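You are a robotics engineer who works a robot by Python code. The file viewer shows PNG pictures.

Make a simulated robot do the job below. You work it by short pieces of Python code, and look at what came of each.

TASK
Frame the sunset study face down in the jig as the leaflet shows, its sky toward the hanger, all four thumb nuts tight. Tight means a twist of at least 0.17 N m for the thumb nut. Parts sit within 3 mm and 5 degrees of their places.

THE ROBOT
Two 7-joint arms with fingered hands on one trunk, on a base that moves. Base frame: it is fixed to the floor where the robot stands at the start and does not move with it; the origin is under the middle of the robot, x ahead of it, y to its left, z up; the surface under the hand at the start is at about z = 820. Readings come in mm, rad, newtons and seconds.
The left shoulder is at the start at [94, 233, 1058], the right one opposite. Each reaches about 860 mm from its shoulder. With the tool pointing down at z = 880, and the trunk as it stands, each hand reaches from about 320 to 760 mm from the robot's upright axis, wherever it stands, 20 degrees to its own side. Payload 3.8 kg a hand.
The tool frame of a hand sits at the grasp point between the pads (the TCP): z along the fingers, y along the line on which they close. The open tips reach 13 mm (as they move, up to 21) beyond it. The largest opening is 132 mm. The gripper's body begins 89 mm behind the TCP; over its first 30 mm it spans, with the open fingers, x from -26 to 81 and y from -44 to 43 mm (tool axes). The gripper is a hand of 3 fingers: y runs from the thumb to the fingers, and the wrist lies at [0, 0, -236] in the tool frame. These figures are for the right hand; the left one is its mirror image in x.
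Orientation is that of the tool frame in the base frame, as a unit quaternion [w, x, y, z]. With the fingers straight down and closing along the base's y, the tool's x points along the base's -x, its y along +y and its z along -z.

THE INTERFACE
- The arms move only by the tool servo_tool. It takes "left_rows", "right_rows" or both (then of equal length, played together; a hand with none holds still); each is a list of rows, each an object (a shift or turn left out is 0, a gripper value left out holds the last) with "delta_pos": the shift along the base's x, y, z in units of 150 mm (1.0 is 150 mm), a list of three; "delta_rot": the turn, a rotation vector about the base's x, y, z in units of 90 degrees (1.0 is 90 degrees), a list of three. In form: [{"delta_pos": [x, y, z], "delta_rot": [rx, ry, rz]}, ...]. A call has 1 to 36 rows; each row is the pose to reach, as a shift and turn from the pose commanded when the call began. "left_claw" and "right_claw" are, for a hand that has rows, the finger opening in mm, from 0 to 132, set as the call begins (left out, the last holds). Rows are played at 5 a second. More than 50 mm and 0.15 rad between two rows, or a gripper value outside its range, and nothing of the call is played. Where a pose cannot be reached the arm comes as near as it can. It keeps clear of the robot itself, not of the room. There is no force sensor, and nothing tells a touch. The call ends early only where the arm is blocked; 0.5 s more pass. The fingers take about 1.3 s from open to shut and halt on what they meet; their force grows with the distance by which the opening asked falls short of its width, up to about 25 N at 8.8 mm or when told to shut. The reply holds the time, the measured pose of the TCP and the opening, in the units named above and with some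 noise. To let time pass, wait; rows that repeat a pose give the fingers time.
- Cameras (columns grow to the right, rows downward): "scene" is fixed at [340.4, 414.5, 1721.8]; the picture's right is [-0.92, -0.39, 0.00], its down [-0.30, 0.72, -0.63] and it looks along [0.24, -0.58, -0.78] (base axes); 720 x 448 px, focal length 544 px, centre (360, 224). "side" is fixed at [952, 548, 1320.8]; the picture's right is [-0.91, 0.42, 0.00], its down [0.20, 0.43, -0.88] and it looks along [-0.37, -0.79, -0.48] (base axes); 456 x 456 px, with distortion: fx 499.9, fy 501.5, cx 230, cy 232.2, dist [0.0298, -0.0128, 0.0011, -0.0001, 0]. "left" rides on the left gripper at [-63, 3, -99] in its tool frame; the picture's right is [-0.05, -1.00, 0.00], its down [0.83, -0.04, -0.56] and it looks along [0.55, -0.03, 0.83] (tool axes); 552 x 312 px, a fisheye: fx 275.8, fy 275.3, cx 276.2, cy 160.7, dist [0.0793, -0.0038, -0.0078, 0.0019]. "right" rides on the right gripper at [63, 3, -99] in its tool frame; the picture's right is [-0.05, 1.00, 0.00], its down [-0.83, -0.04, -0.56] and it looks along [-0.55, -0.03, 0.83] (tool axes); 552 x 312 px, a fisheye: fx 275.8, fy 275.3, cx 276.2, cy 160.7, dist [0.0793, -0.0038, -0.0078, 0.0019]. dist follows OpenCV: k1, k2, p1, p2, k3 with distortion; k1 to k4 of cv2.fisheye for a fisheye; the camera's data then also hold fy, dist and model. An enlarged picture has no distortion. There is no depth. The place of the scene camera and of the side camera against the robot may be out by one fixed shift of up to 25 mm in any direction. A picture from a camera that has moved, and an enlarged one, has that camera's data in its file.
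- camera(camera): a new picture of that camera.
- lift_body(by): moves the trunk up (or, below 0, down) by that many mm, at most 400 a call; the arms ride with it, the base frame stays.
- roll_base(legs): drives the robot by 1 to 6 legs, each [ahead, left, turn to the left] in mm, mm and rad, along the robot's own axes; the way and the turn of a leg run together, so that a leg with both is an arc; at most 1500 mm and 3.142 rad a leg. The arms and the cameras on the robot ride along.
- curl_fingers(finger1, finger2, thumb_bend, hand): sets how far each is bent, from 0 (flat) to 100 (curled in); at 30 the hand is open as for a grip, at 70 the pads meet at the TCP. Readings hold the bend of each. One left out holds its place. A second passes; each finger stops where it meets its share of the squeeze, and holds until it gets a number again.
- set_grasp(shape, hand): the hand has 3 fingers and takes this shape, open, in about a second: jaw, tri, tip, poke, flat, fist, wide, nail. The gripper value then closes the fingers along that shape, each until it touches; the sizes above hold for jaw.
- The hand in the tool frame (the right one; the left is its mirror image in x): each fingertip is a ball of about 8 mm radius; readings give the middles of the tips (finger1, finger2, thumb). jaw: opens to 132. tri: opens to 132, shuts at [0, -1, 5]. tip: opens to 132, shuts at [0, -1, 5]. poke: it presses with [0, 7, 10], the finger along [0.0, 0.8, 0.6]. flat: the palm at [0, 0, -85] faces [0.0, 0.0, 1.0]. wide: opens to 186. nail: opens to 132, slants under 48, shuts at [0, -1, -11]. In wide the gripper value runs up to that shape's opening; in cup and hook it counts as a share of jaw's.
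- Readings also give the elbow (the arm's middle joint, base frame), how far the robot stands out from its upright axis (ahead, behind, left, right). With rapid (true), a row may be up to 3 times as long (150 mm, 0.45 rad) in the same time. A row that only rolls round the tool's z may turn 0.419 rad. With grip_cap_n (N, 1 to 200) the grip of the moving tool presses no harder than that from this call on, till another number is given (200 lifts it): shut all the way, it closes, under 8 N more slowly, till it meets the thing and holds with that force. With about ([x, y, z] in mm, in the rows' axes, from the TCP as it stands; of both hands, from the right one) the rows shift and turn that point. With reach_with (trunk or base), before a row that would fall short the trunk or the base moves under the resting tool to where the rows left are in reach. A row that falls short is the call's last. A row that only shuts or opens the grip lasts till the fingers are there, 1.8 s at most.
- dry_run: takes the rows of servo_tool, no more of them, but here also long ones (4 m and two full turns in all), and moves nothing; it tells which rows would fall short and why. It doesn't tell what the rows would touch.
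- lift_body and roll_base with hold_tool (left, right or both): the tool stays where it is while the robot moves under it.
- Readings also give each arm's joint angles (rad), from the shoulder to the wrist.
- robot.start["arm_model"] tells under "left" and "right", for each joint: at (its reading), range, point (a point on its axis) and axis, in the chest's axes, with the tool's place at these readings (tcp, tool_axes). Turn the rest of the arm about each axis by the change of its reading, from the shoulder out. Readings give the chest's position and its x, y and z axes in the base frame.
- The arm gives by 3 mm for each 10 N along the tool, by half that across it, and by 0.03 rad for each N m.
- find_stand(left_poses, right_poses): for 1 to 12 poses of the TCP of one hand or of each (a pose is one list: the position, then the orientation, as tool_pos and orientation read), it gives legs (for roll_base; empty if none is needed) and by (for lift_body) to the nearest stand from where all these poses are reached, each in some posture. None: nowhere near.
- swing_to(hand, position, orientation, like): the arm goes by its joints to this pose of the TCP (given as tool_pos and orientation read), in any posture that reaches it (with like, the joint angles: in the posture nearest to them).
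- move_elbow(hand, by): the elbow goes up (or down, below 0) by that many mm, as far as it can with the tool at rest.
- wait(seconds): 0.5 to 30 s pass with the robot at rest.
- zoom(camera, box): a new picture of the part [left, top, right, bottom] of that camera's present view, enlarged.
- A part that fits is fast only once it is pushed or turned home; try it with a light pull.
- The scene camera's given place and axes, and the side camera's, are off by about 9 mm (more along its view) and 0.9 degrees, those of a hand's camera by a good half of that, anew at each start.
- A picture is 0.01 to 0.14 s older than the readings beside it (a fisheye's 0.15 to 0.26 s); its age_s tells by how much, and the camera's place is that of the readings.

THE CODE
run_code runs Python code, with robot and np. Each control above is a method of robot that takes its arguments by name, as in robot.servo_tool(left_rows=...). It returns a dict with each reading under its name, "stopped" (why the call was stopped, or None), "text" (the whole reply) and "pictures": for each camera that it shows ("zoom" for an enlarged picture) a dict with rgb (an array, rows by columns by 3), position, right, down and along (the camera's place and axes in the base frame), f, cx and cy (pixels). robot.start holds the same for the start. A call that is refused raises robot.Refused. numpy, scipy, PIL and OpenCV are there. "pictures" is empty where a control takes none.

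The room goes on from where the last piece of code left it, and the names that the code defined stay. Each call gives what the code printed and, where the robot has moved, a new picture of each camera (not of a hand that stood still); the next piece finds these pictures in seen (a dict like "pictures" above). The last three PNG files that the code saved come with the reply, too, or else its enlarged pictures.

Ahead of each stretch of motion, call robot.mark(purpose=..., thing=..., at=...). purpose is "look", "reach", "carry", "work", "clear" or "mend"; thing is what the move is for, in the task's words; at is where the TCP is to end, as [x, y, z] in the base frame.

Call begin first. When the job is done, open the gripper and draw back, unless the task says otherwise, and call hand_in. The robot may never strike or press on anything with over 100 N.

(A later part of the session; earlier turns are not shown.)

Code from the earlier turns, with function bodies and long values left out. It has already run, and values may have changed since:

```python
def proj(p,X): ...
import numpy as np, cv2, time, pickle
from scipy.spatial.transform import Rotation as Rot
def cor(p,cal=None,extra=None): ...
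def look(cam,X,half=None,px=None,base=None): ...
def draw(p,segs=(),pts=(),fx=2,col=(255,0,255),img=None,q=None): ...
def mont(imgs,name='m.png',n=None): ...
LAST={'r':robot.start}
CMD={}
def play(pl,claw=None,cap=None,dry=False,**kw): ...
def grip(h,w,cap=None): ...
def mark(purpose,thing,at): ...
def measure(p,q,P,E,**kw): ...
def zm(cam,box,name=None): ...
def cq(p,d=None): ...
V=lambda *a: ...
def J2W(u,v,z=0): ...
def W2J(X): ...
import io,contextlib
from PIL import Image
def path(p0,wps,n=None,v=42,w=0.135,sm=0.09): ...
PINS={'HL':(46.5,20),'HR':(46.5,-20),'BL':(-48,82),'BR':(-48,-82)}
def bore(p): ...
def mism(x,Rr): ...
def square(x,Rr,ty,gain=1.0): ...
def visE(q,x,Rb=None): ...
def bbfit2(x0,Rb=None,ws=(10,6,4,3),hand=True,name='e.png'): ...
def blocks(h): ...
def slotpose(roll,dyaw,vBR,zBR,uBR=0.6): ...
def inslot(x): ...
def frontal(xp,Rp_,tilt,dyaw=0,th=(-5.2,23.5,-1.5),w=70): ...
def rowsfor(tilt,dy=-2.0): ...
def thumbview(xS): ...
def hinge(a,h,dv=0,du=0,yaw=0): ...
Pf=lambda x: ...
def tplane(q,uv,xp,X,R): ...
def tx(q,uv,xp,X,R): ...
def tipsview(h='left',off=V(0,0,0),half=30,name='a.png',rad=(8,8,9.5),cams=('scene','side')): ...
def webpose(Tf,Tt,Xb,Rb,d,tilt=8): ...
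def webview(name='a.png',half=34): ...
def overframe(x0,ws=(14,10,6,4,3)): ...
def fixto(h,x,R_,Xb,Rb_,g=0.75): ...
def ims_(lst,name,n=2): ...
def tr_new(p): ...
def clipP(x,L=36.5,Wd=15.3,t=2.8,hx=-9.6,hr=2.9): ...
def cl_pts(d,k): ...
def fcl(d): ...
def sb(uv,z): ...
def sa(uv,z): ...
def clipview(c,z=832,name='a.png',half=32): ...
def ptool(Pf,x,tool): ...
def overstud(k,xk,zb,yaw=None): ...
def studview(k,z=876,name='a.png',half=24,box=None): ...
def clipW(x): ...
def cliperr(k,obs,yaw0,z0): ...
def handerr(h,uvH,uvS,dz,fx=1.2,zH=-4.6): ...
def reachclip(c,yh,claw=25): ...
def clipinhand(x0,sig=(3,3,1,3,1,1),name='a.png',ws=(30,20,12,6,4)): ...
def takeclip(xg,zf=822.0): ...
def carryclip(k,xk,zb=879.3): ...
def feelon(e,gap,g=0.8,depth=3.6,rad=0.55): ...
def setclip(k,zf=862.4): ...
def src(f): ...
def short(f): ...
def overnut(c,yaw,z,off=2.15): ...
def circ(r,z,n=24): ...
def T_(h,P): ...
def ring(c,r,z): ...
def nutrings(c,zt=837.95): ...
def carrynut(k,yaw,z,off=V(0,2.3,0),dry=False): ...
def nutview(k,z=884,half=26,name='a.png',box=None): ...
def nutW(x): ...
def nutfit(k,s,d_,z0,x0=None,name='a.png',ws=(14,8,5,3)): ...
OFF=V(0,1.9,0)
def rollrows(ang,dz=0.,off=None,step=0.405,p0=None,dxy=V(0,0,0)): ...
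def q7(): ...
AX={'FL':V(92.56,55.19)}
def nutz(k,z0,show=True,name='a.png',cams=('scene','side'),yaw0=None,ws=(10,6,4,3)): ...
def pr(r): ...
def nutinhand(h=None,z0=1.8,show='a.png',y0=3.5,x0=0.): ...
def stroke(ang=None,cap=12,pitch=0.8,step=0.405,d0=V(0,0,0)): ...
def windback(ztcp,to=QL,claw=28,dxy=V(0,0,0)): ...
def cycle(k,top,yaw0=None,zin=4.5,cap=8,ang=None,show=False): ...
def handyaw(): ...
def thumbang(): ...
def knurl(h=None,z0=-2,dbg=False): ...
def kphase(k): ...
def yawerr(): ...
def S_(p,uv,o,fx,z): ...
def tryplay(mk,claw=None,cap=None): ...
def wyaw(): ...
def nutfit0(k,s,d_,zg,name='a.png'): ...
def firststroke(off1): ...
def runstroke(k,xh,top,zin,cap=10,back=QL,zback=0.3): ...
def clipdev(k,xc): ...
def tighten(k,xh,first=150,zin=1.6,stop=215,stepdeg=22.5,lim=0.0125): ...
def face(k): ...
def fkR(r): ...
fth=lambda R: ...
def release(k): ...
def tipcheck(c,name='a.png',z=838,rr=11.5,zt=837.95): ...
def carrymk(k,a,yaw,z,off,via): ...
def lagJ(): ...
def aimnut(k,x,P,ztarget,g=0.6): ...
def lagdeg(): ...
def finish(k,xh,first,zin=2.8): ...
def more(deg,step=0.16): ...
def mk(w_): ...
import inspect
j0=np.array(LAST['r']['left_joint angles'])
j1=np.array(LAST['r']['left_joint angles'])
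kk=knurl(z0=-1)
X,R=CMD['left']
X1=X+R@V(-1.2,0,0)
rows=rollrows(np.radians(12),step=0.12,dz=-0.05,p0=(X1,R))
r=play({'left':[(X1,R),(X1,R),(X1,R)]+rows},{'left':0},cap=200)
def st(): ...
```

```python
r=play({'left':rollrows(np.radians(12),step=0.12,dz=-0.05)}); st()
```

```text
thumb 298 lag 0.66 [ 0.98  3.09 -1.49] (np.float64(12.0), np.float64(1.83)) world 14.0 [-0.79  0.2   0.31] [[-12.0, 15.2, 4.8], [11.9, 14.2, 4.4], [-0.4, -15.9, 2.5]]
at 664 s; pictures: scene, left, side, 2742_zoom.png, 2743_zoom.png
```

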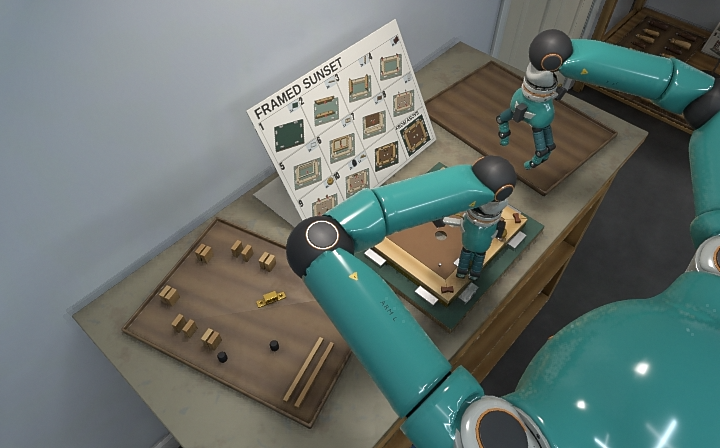

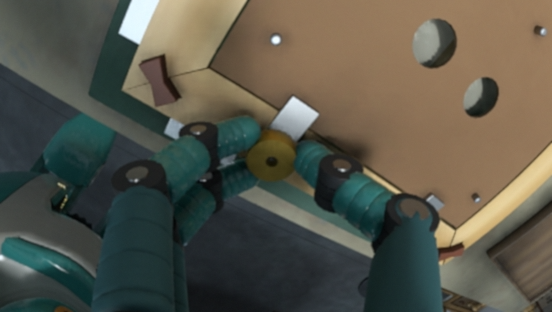

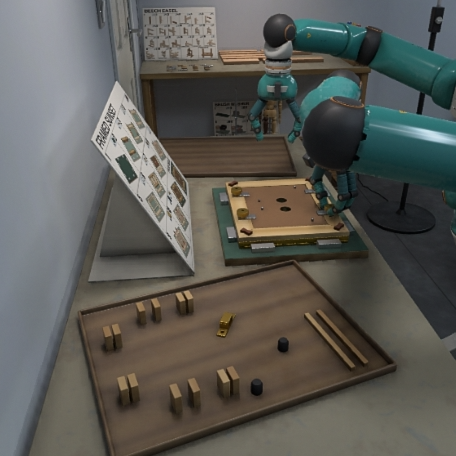

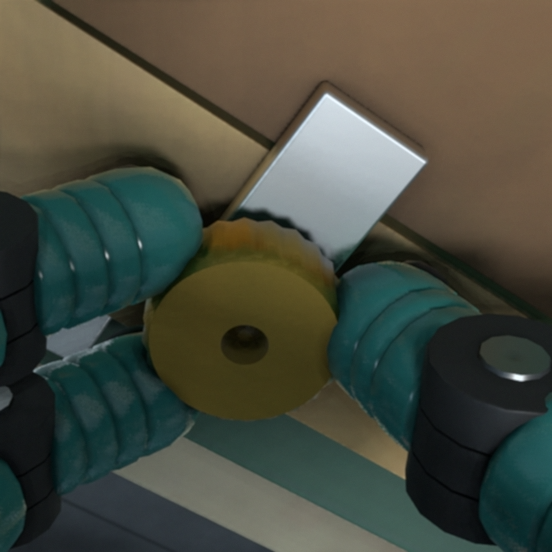

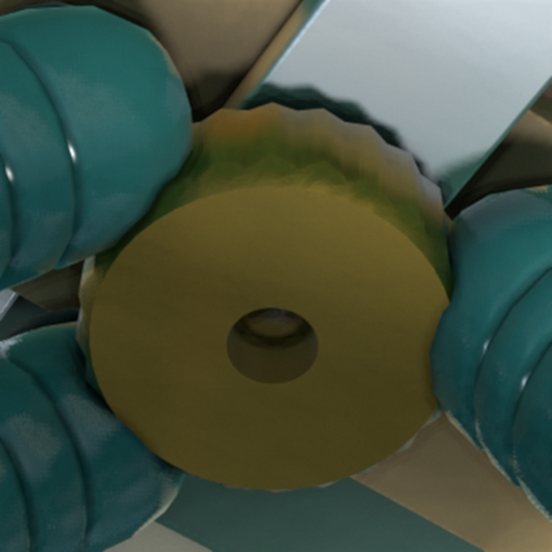

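```python
xn,xc=release('NL')
print(PINS)
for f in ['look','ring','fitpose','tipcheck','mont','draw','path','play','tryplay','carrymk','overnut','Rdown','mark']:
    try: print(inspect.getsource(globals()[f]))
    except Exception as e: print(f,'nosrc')
```

```text
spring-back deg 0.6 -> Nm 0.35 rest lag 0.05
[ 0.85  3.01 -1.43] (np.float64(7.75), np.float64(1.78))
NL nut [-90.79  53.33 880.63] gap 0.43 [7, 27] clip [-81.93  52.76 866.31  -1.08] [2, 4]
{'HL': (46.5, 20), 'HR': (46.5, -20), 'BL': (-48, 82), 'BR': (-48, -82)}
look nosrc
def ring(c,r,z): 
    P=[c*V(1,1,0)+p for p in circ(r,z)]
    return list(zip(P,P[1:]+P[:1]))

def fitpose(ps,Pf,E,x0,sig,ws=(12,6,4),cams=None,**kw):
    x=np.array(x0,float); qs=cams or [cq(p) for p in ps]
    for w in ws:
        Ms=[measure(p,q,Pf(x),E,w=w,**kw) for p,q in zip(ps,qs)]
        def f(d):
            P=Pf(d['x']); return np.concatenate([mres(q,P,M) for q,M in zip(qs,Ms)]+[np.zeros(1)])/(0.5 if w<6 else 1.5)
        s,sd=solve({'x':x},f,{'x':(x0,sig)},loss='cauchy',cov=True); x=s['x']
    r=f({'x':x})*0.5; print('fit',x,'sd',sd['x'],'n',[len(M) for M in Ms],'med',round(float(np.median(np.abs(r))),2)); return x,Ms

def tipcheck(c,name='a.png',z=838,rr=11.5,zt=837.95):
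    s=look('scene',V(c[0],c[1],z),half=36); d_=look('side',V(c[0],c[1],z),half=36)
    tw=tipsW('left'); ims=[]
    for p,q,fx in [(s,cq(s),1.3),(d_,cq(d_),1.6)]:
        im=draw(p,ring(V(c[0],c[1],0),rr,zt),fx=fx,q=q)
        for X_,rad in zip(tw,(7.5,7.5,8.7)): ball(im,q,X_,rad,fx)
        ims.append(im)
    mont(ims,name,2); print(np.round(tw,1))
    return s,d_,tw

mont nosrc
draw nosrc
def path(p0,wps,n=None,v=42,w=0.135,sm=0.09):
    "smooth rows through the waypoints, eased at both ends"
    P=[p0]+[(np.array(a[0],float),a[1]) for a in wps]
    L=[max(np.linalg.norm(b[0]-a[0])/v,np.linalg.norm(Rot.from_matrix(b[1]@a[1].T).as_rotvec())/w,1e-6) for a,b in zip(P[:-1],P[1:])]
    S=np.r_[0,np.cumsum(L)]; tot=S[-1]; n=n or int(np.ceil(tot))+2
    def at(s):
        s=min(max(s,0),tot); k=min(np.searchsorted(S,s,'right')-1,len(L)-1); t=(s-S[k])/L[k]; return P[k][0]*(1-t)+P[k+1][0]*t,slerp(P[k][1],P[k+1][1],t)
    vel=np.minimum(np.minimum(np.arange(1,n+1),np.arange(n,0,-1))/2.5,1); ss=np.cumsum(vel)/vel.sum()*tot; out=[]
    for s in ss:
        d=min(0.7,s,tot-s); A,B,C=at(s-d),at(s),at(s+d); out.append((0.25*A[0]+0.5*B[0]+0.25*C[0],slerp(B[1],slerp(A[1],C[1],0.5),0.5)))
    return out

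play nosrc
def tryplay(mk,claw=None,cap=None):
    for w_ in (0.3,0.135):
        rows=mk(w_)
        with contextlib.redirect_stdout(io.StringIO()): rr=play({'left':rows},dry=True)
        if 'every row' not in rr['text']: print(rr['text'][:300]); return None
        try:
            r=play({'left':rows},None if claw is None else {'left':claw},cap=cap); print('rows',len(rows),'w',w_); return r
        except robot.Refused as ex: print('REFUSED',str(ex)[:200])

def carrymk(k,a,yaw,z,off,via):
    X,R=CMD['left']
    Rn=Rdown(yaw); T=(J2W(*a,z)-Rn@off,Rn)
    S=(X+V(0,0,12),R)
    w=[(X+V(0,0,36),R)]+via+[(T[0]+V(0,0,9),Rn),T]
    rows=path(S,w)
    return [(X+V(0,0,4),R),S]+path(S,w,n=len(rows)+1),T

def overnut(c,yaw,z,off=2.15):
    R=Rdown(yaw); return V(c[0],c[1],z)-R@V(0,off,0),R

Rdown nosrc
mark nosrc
at 665 s; pictures: scene, left, side, b.png
```

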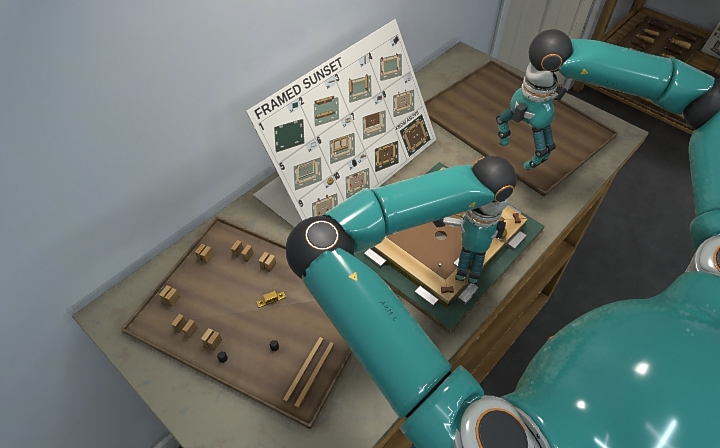

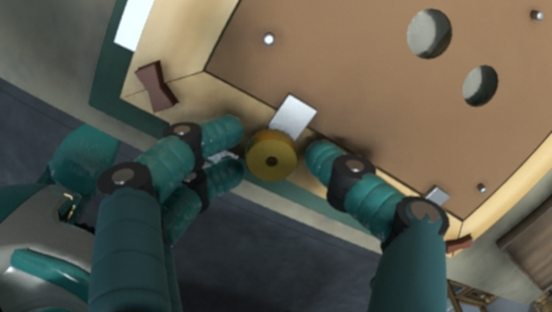

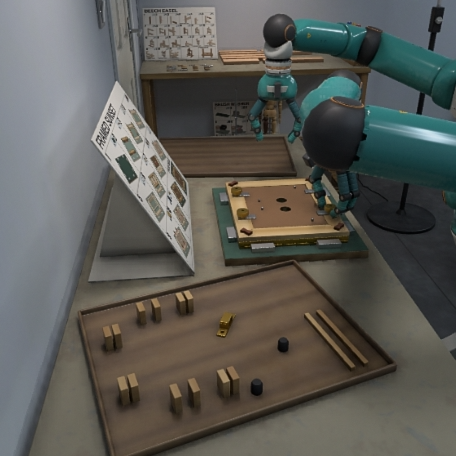

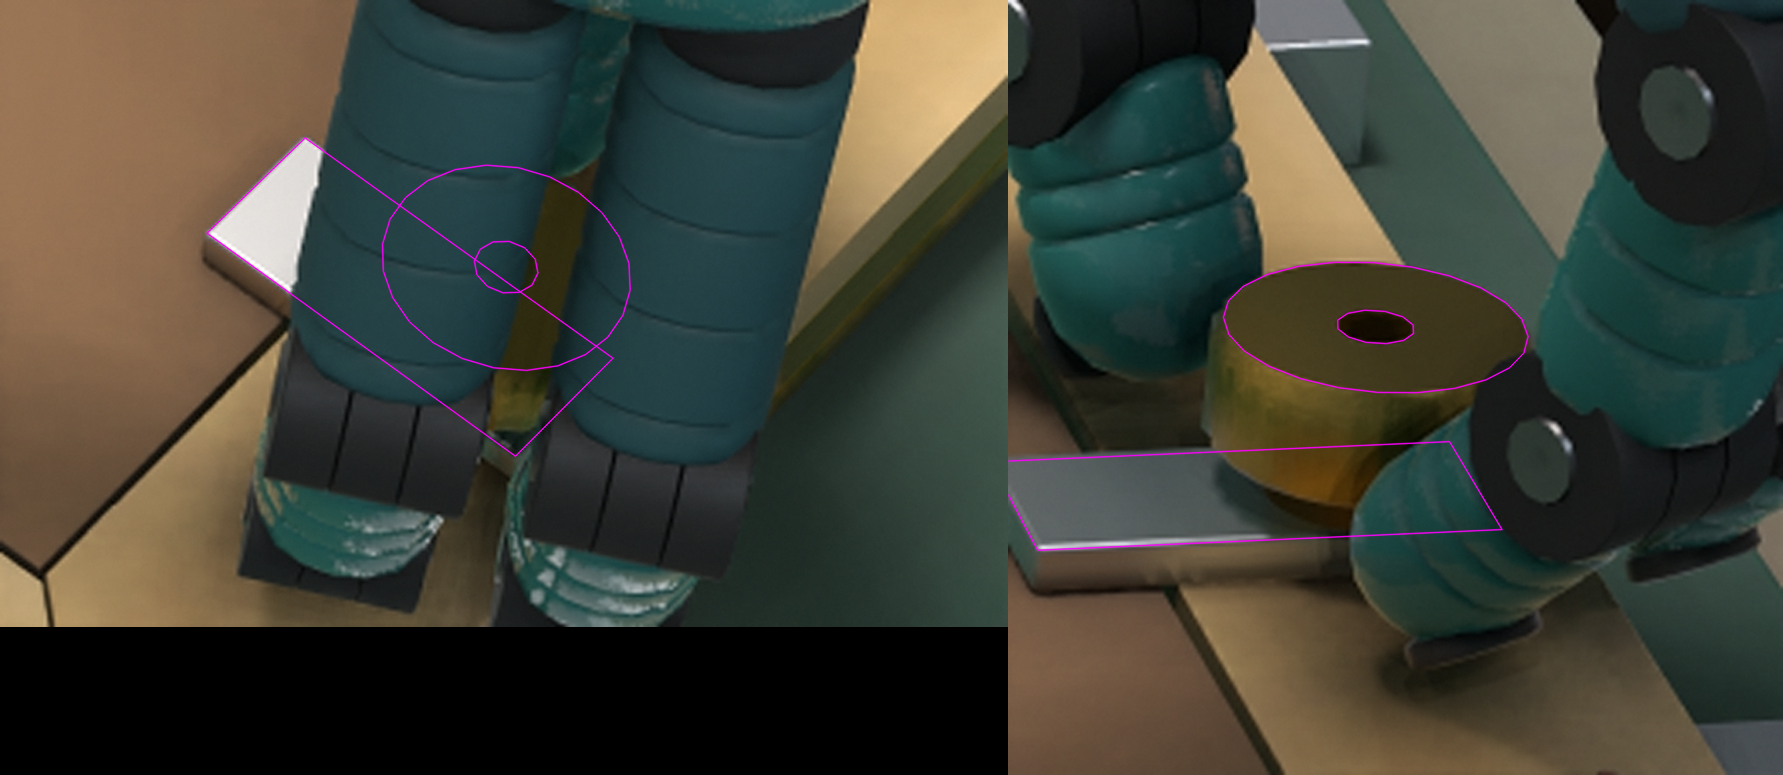

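```python
ims=[]
B={'b1':V(729.1,137.9,832),'b2':V(654.6,81.5,832),'h':V(708.5,-1.3,832)}
PB={}
for k,c in B.items():
    s=look('scene',c,half=36); d_=look('side',c,half=36); PB[k]=(s,d_)
    for p in (s,d_):
        sg=ring(c,7,839.7)+ring(c,7,824.1) if k!='h' else []
        ims.append(draw(p,sg,fx=0.85 if p is s else 1.0,q=cq(p)))
mont(ims[:4],'a.png',2); mont(ims[4:],'b.png',2)
print([ (p['rgb'].shape,p['f']) for p in PB['b1']])
```

```text
[((448, 720, 3), 6379.5), ((456, 456, 3), 4456.0)]
at 665 s; pictures: a.png, b.png
```

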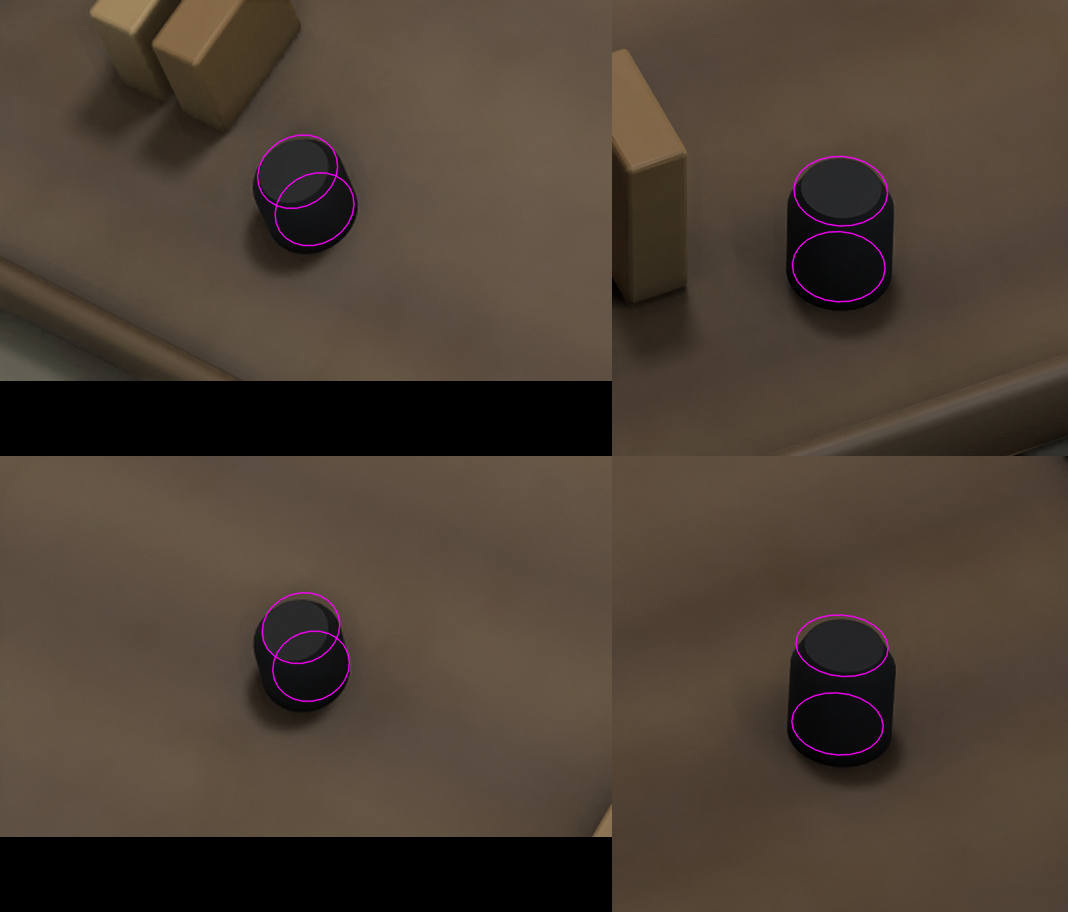

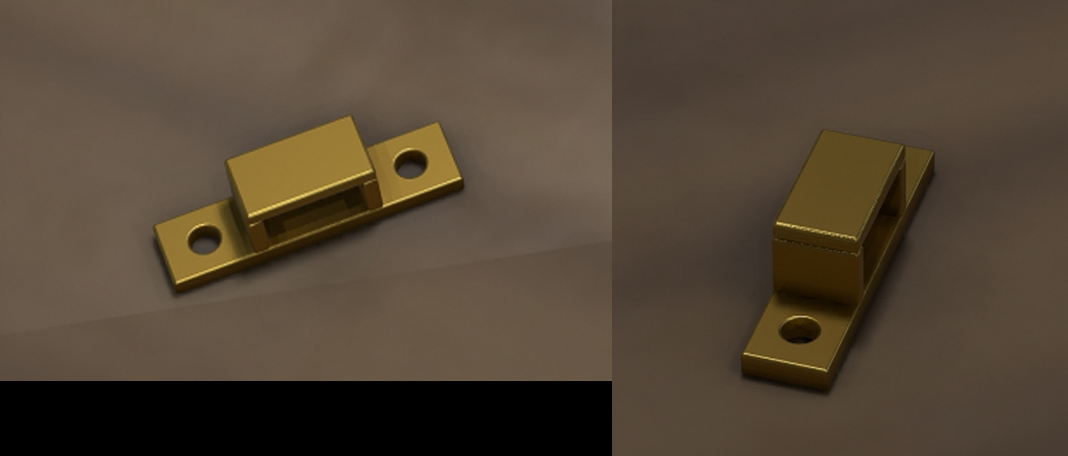

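```python
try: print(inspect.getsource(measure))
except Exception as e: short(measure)
p=zm('scene',[365,95,445,180]); Image.fromarray(p['rgb']).save('a.png')
p=zm('scene',[330,130,410,205]); Image.fromarray(p['rgb']).save('b.png')
```

```text
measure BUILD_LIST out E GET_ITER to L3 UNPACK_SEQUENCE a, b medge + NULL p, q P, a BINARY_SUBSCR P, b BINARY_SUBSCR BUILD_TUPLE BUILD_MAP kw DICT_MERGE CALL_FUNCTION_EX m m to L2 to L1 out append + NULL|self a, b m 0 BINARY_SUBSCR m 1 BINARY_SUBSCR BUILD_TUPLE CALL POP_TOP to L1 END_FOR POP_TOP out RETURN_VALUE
at 665 s; pictures: a.png, b.png
```

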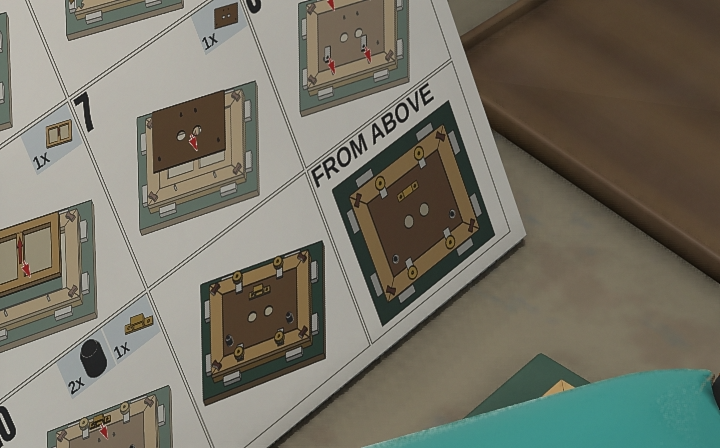

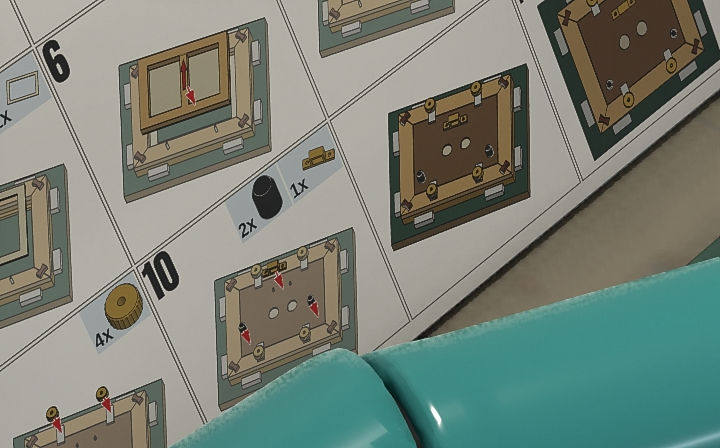

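```python
from scipy.spatial import ConvexHull
from scipy.optimize import least_squares
from scipy.ndimage import map_coordinates
BP=dict(rt=6.0,r=8.0,ch=3.0,H=16.0)
def bpts(x,bp=None,n=48):
    bp=bp or BP
    a=np.arange(n)*2*np.pi/n; c=np.c_[np.cos(a),np.sin(a),0*a]
    P=np.r_[c*bp['rt'],c*bp['r']-V(0,0,bp['ch']),c*bp['r']-V(0,0,bp['H'])]
    return P@Rot.from_rotvec(np.radians([x[3],x[4],0])).as_matrix().T+x[:3]
def bedges(p,q,x,bp,w,dark=42,n=48):
    P=bpts(x,bp,n); uv=proj(q,P); hv=list(ConvexHull(uv).vertices); c=uv[hv].mean(0)
    im=cv2.GaussianBlur(p['rgb'].astype(float).max(2),(0,0),1.0); out=[]
    def scan(a,b,t,kind):
        m=uv[a]*(1-t)+uv[b]*t; d=uv[b]-uv[a]; nn=np.array([d[1],-d[0]])/max(np.linalg.norm(d),1e-9)
        cc=c if kind=='s' else uv[:n].mean(0)
        if nn@(m-cc)<0: nn=-nn
        s=np.arange(-w-3,w+3.01,0.25); pts=m+s[:,None]*nn
        if pts.min()<1 or pts[:,0].max()>im.shape[1]-2 or pts[:,1].max()>im.shape[0]-2: return
        v=map_coordinates(im,[pts[:,1]-0.5,pts[:,0]-0.5],order=1); g=np.gradient(v,s)
        if kind=='t': g=-g
        g[:12]=0; g[-12:]=0; i=int(np.argmax(g))
        if g[i]<(2.0 if kind=='s' else 1.2): return
        if kind=='s' and v[i-10]>dark: return
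        if kind=='t' and (v[i+10]>dark or v[i-10]>70): return
        lo,hi=max(i-4,0),i+5; ww=np.maximum(g[lo:hi]-0.5*g[i],0); s0=(s[lo:hi]*ww).sum()/ww.sum()
        out.append((a,b,t,m+s0*nn,nn))
    for a,b in zip(hv,hv[1:]+hv[:1]):
        L=np.linalg.norm(uv[a]-uv[b]); k=max(1,int(L/7))
        for t in (np.arange(k)+0.5)/k: scan(a,b,t,'s')
    for a in range(n):
        b=(a+1)%n
        if not(a in hv and b in hv): scan(a,b,0.5,'t')
    return out
def bfit(ps,x0,sig=(3,3,2,3,3),ws=(14,7,4,3),free=False,qs=None):
    qs=qs or [cq(p) for p in ps]; x=np.array(x0,float); x0=x.copy(); bp=dict(BP)
    for w in ws:
        Es=[bedges(p,q,x,bp,w) for p,q in zip(ps,qs)]
        def f(y):
            b=dict(zip(['rt','r','ch','H'],y[5:])) if free else bp
            P=bpts(y[:5],b); r=[]
            for q,E in zip(qs,Es):
                uv=proj(q,P); r+=[(uv[a]*(1-t)+uv[b_]*t-m)@nn for a,b_,t,m,nn in E]
            return np.r_[np.array(r)/(0.6 if w<6 else 2),(y[:5]-x0)/np.array(sig)]
        y=np.r_[x,[bp[k] for k in ['rt','r','ch','H']]] if free else x
        y=least_squares(f,y,loss='cauchy').x; x=y[:5]
        if free: bp=dict(zip(['rt','r','ch','H'],y[5:]))
    print('bumper',np.round(x,2),[len(E) for E in Es],{k:round(float(v),2) for k,v in bp.items()} if free else '')
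    return x,bp,Es
def bdraw(p,x,fx,q=None,bp=None):
    P=bpts(x,bp); sg=[(P[i*48+j],P[i*48+(j+1)%48]) for i in (0,2) for j in range(0,48,2)]
    return draw(p,sg,fx=fx,q=q or cq(p))
ims=[];BX={}
for k in ('b1','b2'):
    x,bp,Es=bfit(PB[k],np.r_[B[k][:2],839.5,0,0],sig=(3,3,2,.1,.1),free=True); BX[k]=x
    ims+=[bdraw(p,x,1.2 if i==0 else 1.3,bp=bp) for i,p in enumerate(PB[k])]
mont(ims,'a.png',2)
```

```text
bumper [729.29 138.41 840.82   0.03  -0.02] [84, 76] {'rt': 6.01, 'r': 8.0, 'ch': 4.03, 'H': 17.04}
bumper [655.01  82.75 840.79   0.02  -0.02] [86, 95] {'rt': 6.01, 'r': 8.0, 'ch': 4.03, 'H': 17.04}
at 665 s; pictures: a.png
```

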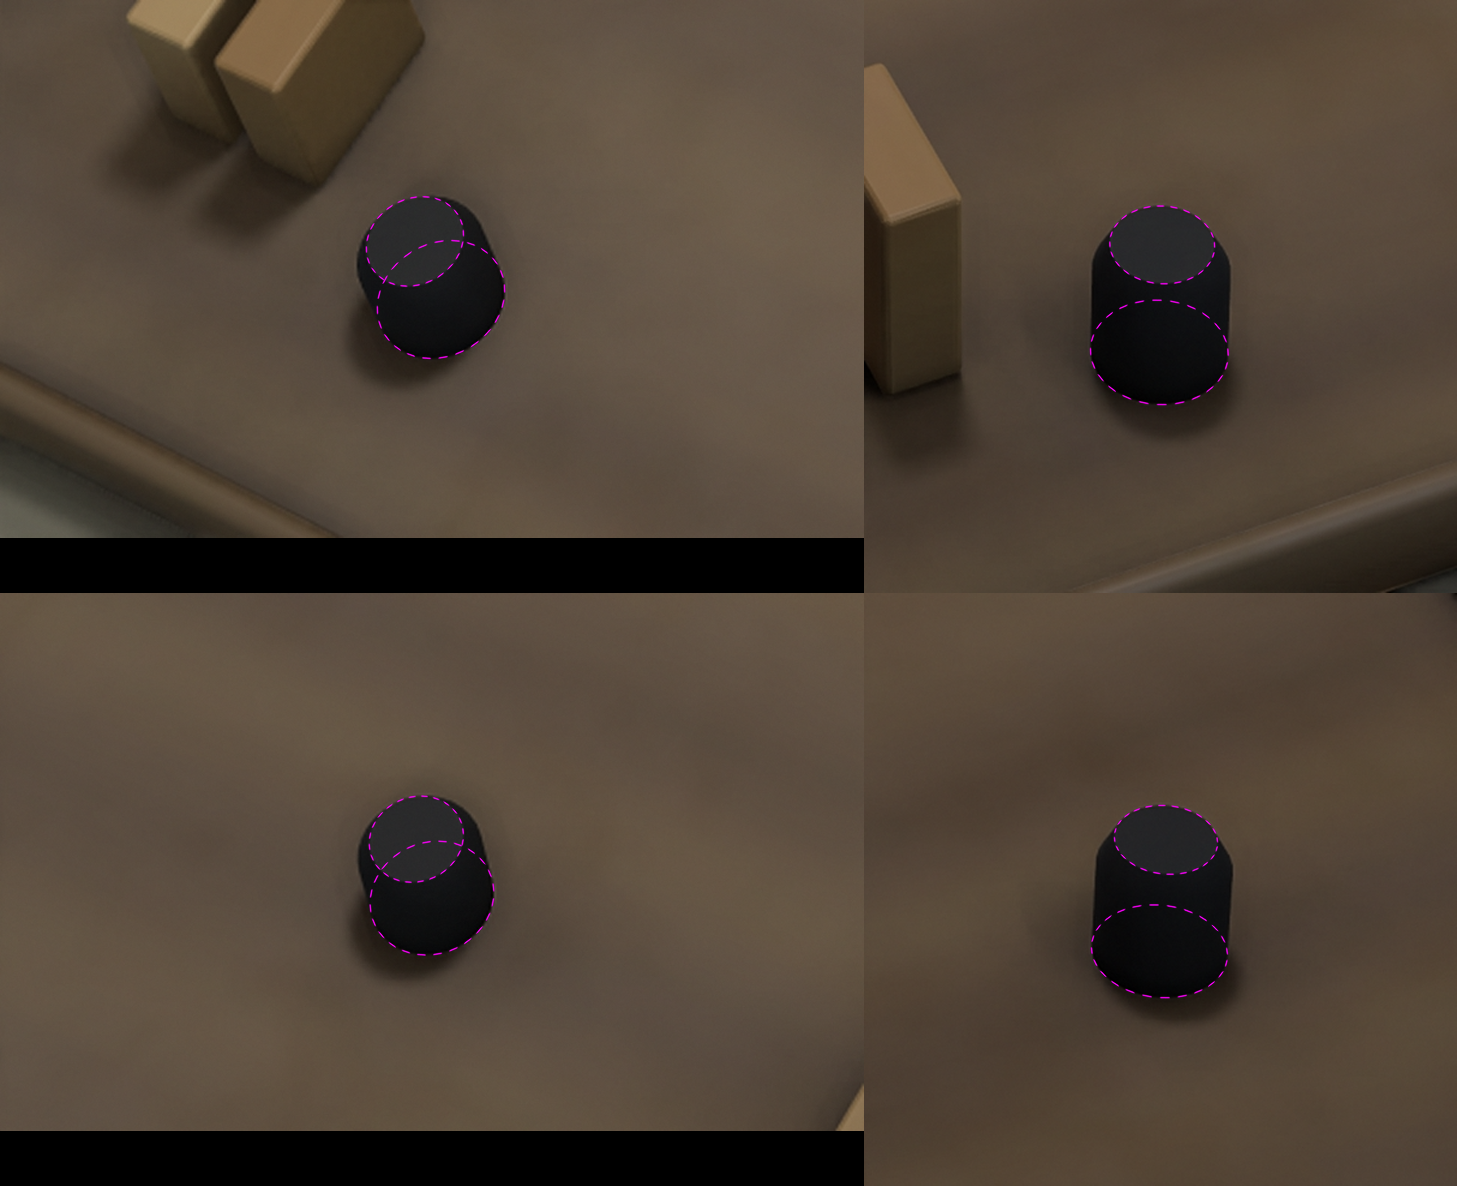

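```python
BP.update(rt=6.0,r=8.0,ch=4.0,H=17.0)
X,R=CMD['left']
T=overnut(BX['b2'],72,844,off=3.2)
mark('reach','bumper',T[0])
def mk(w_):
    S=(X+V(0,0,14),R)
    wp=[(X+V(6,6,42),R),(T[0]+V(-25,-25,58),T[1]),(T[0]+V(0,0,28),T[1]),T]
    rows=path(S,wp); return [(X+V(0,0,5),R),S]+path(S,wp,n=len(rows)+1)
r=tryplay(mk,28); pr(r)
s,d_,tw=tipcheck(BX['b2'],'a.png',z=836,rr=6,zt=840.8)
print(lagJ(), tw-np.r_[BX['b2'][:2],823.8])
```

```text
rows 16 w 0.3
668.5 [656.7, 81.2, 845.0] [658.1  81.8 844. ] 29.4 None 1.0 [[-12.6, 22.2, 5.6], [11.5, 22.3, 4.9], [0.0, -22.7, 4.4]]
[[639.5 100.1 839.5]
 [631.9  77.2 840.2]
 [678.3  74.1 840.5]]
[-1.09 -0.99  1.  ] [[-15.5   17.34  15.66]
 [-23.1   -5.53  16.37]
 [ 23.25  -8.62  16.74]]
at 669 s; pictures: scene, left, side, a.png
```

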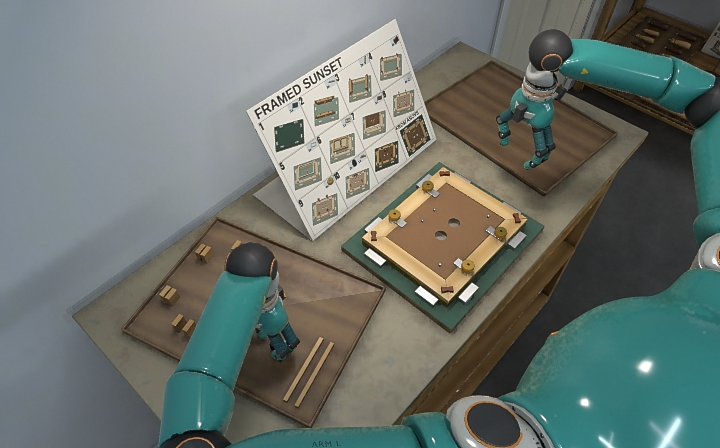

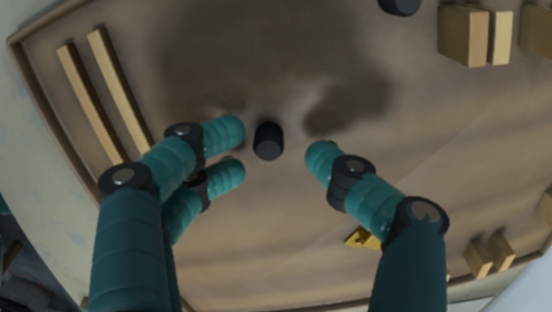

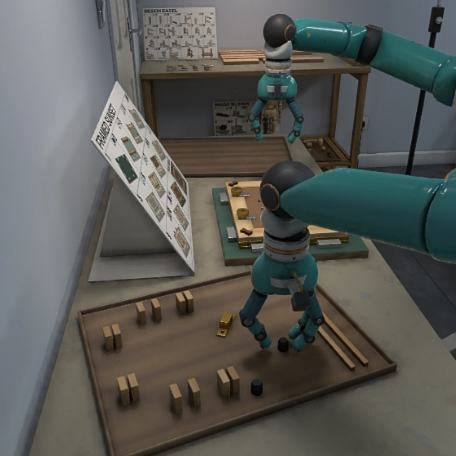

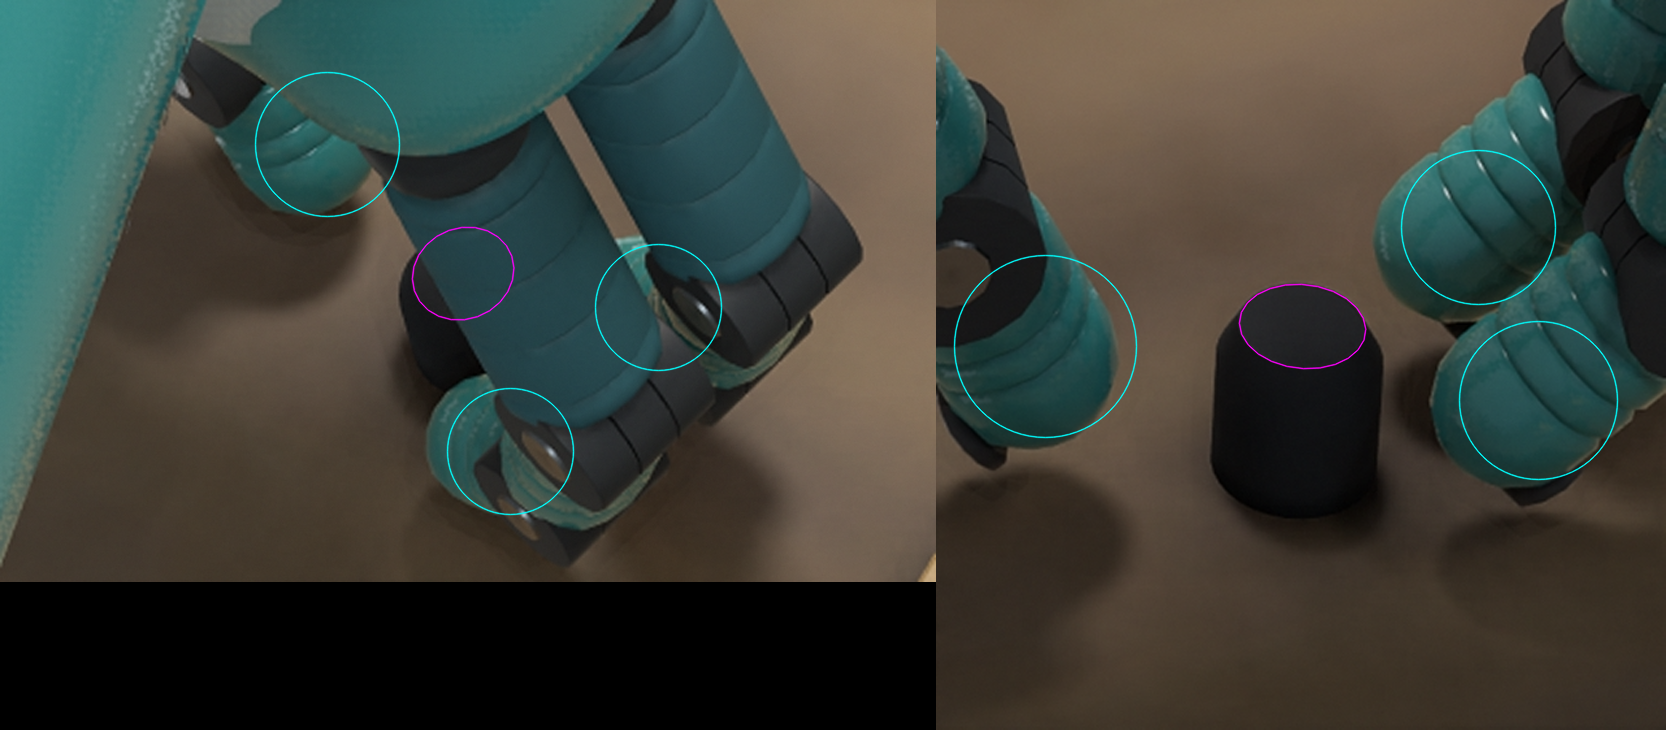

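```python
ims=[];PP={}
for k,a in PINS.items():
    c=J2W(a[0]+1,a[1]-1.5,866)
    PP[k]=(look('scene',c,half=14),look('side',c,half=14))
    for i,p in enumerate(PP[k]):
        ims.append(draw(p,ring(c,2.5,868.7)+ring(c,2.5,862.7),fx=0.62 if i==0 else 0.9,q=cq(p)))
mont(ims,'a.png',4); print([p['f'] for p in PP['BL']])
```

```text
[8704.5, 7907.9]
at 669 s; pictures: a.png
```

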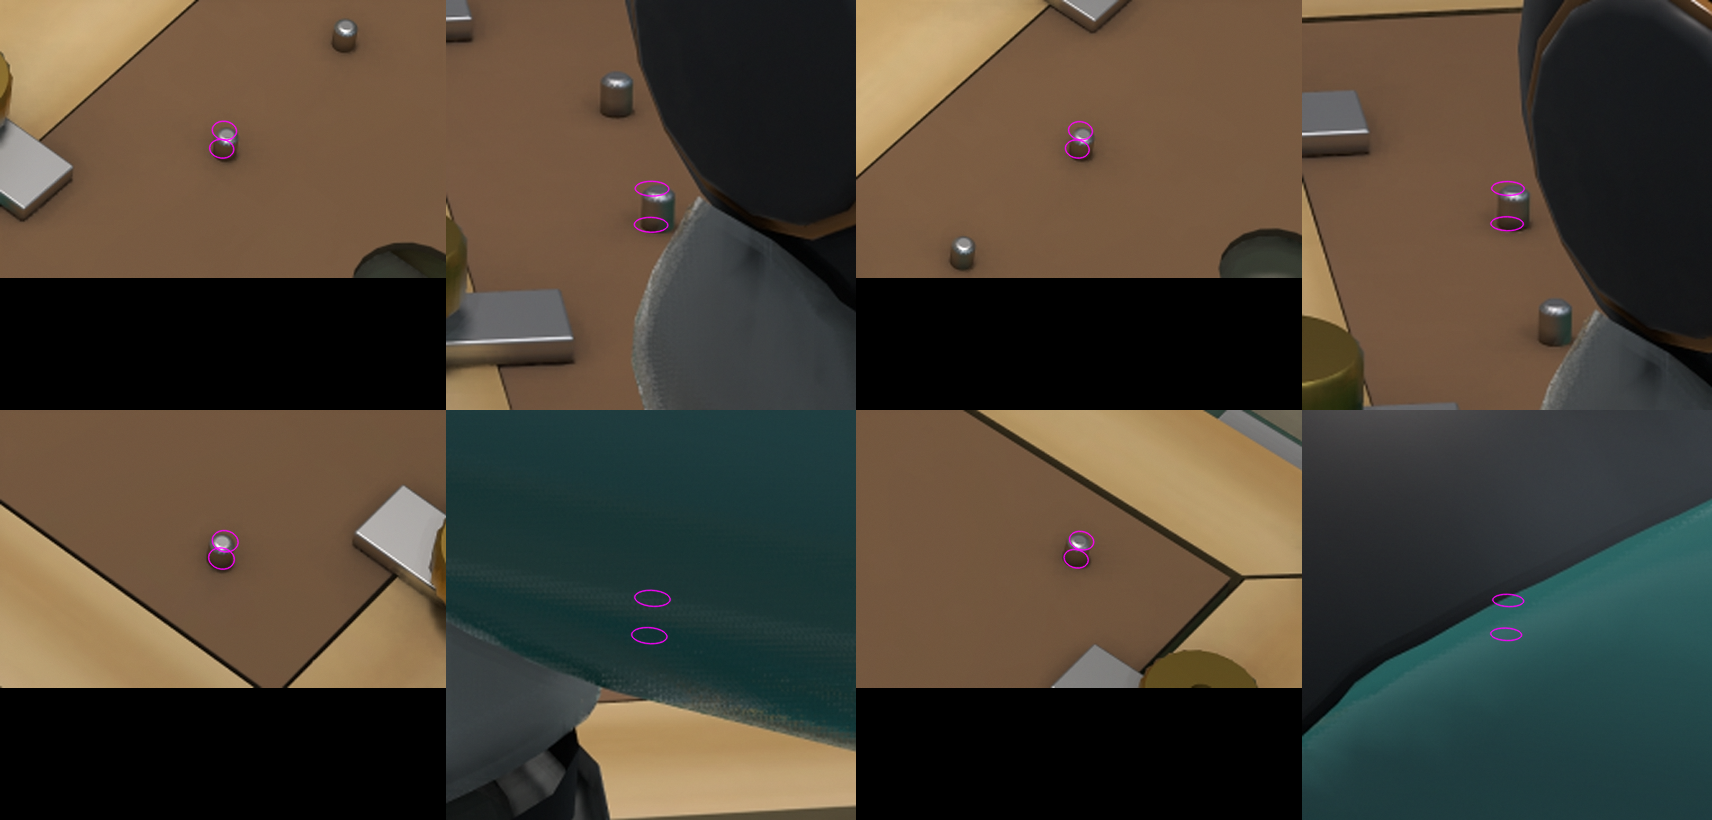

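```python
PINP=dict(rt=1.55,r=2.5,ch=1.0,H=6.0)
def pedges(p,q,x,bp,w,n=24,top=True):
    P=bpts(x,bp,n); uv=proj(q,P); hv=list(ConvexHull(uv).vertices); c=uv[hv].mean(0)
    im=cv2.GaussianBlur(p['rgb'].astype(float),(0,0),1.0); out=[]
    ch=(im[...,0]-im[...,2])/(im.sum(2)+30)*300
    def scan(a,b,t,kind):
        m=uv[a]*(1-t)+uv[b]*t; d=uv[b]-uv[a]; nn=np.array([d[1],-d[0]])/max(np.linalg.norm(d),1e-9)
        cc=c if kind=='s' else uv[:n].mean(0)
        if nn@(m-cc)<0: nn=-nn
        s=np.arange(-w-3,w+3.01,0.25); pts=m+s[:,None]*nn
        if pts.min()<1 or pts[:,0].max()>im.shape[1]-2 or pts[:,1].max()>im.shape[0]-2: return
        f=lambda A:map_coordinates(A,[pts[:,1]-0.5,pts[:,0]-0.5],order=1)
        g=np.gradient(f(im[...,0]-0.8*im[...,2]),s)
        g[:12]=0; g[-12:]=0; i=int(np.argmax(g))
        if g[i]<1.5: return
        o=[f(im[...,k])[i+11] for k in range(3)]
        if not(o[0]>o[1]>o[2] and o[0]>50): return
        lo,hi=max(i-4,0),i+5; ww=np.maximum(g[lo:hi]-0.5*g[i],0); s0=(s[lo:hi]*ww).sum()/ww.sum()
        out.append((a,b,t,m+s0*nn,nn))
    for a,b in zip(hv,hv[1:]+hv[:1]):
        L=np.linalg.norm(uv[a]-uv[b]); k=max(1,int(L/4))
        for t in (np.arange(k)+0.5)/k: scan(a,b,t,'s')
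    return out
def pfit(ps,x0,sig=(2,2,.15,.01,.01),ws=(9,5,3,3),free=False):
    qs=[cq(p) for p in ps]; x=np.array(x0,float); x0=x.copy(); bp=dict(PINP); K=['rt','r','ch','H']
    for w in ws:
        Es=[pedges(p,q,x,bp,w) for p,q in zip(ps,qs)]
        def f(y):
            b=dict(zip(K,y[5:])) if free else bp
            P=bpts(y[:5],b,24); r=[]
            for q,E in zip(qs,Es):
                uv=proj(q,P); r+=[(uv[a]*(1-t)+uv[b_]*t-m)@nn for a,b_,t,m,nn in E]
            return np.r_[np.array(r)/(0.6 if w<6 else 2),(y[:5]-x0)/np.array(sig),(y[5:]-[PINP[k] for k in K])/0.3 if free else []]
        y=np.r_[x,[bp[k] for k in K]] if free else x
        y=least_squares(f,y,loss='cauchy').x; x=y[:5]
        if free: bp=dict(zip(K,y[5:]))
    print('pin',np.round(W2J(x[:3]),2),[len(E) for E in Es],{k:round(float(v),2) for k,v in bp.items()} if free else '')
    return x,bp,Es
def pdraw(p,x,Es,fx=2.4,half=70):
    q=cq(p); P=bpts(x,PINP,24); uv=proj(q,P); c=uv.mean(0).astype(int)
    im=cv2.resize(p['rgb'][c[1]-half:c[1]+half,c[0]-half:c[0]+half].copy(),None,fx=fx,fy=fx,interpolation=cv2.INTER_CUBIC)
    T=lambda u:tuple(int(v) for v in np.round((u-(c-half))*fx))
    for j in range(0,24,2):
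        for i in (0,2): cv2.line(im,T(uv[i*24+j]),T(uv[i*24+(j+1)%24]),(255,0,255),1)
    for e in Es: cv2.circle(im,T(e[3]),1,(0,255,0),-1)
    return im
ims=[];PX={}
for k,a in PINS.items():
    ps=PP[k] if k[0]=='H' else PP[k][:1]
    x,bp,Es=pfit(ps,np.r_[J2W(a[0]+0.6,a[1]-1.3,868.6),0,0],sig=(2,2,1 if k[0]=='H' else .05,.01,.01),free=k[0]=='H'); PX[k]=x
    ims+=[pdraw(p,x,E) for p,E in zip(ps,Es)]
mont([Image.fromarray(i) if not isinstance(draw(PP['HL'][0],[],fx=.1),np.ndarray) else i for i in ims],'a.png',3)
```

```text
pin [ 46.55  18.77 868.55] [36, 42] {'rt': 1.71, 'r': 2.47, 'ch': 0.87, 'H': 6.02}
pin [ 46.56 -21.34 868.51] [38, 42] {'rt': 1.78, 'r': 2.49, 'ch': 0.94, 'H': 6.0}
pin [-46.67  80.86 868.6 ] [34] 
pin [-46.62 -83.46 868.6 ] [35]
at 669 s; pictures: a.png
```

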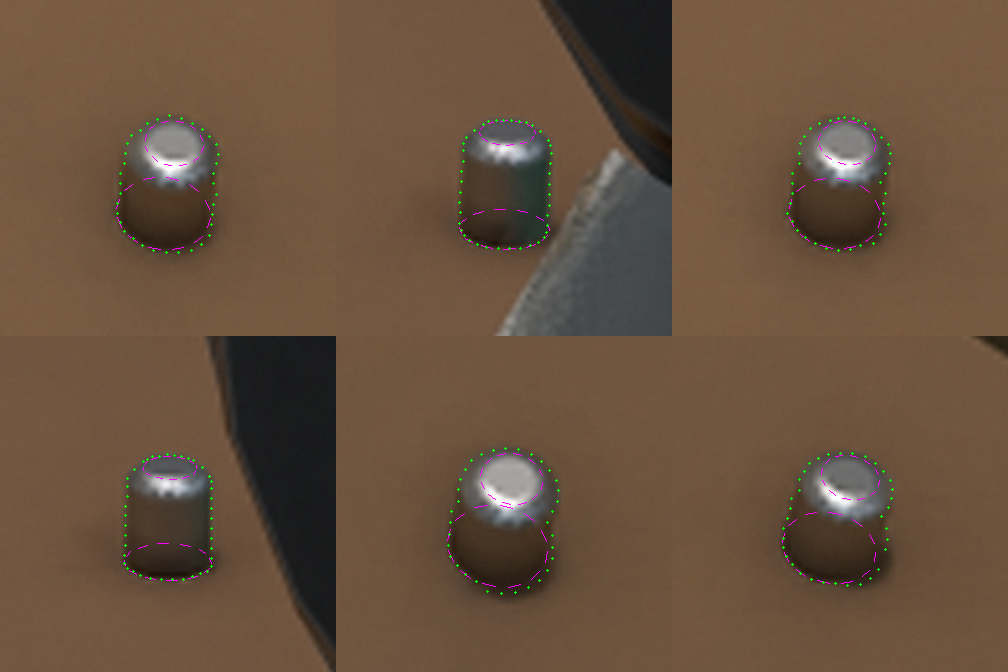

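```python
PINP.update(rt=1.7,ch=0.9)
def binhand(z0,show='a.png',y0=3.5,x0=0.,tilt=1.0):
    h=zm('left',[215,75,345,215]); q=cor(h); Xt,Rt=h['tool']
    with contextlib.redirect_stdout(io.StringIO()):
        x,bp,Es=bfit([h],np.r_[Xt+Rt@V(x0,y0,z0),0,0],sig=(3,3,2,tilt,tilt),ws=(30,18,9,5,3),qs=[q])
    xt=Rt.T@(x[:3]-Xt); print('in hand',np.round(xt,2),'tilt',np.round(x[3:],1),len(Es[0]))
    if show: mont([bdraw(h,x,1.3,q=q)],show,1)
    return xt
xt=binhand(3.0,tilt=0.1)
```

```text
in hand [2.01 4.76 9.15] tilt [-0.  0.] 71
at 669 s; pictures: a.png
```

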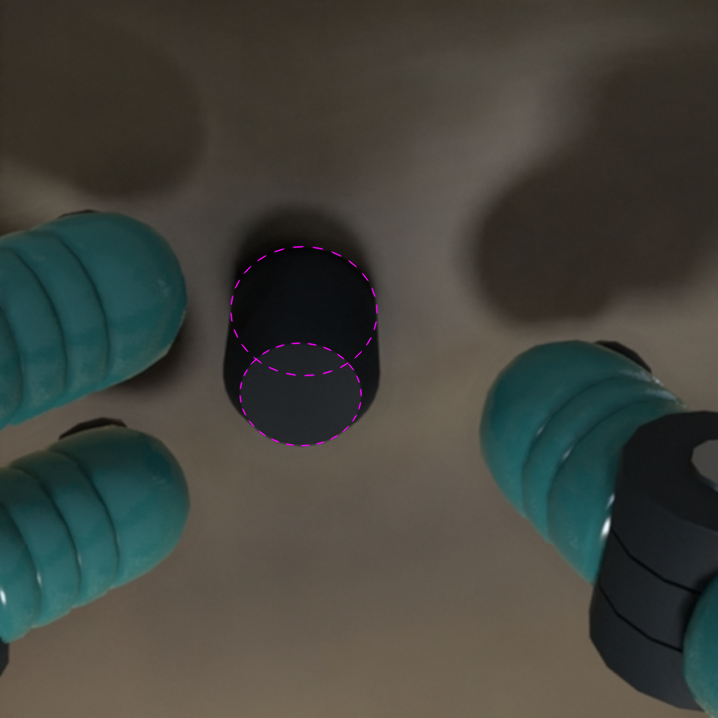

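```python
X,R=CMD['left']
X1=V(X[0],X[1],840.4)+R@V(0,1.6,0)
r=play({'left':[(X+(X1-X)*0.6,R),(X1,R)]}); 
r=grip('left',0,12); pr(r)
s=look('scene',V(655,83,834),half=36); d_=look('side',V(655,83,834),half=36)
x,bp,Es=bfit([s,d_],BX['b2'],sig=(3,3,.3,3,3))
xt=binhand(-1.5,show='b.png',tilt=0.5)
mont([bdraw(s,x,1.3),bdraw(d_,x,1.6)],'a.png',2)
```

```text
670.7 [655.6, 81.9, 842.3] [656.5  82.3 840.4] 5.4 None 1.009 [[-12.4, 10.7, 6.1], [11.7, 10.7, 4.1], [0.0, -13.6, 3.9]]
bumper [654.94  82.64 840.92   0.21  -0.32] [23, 48] 
in hand [1.17 2.88 0.18] tilt [0.4 0.2] 56
at 671 s; pictures: scene, left, side, b.png, a.png
```

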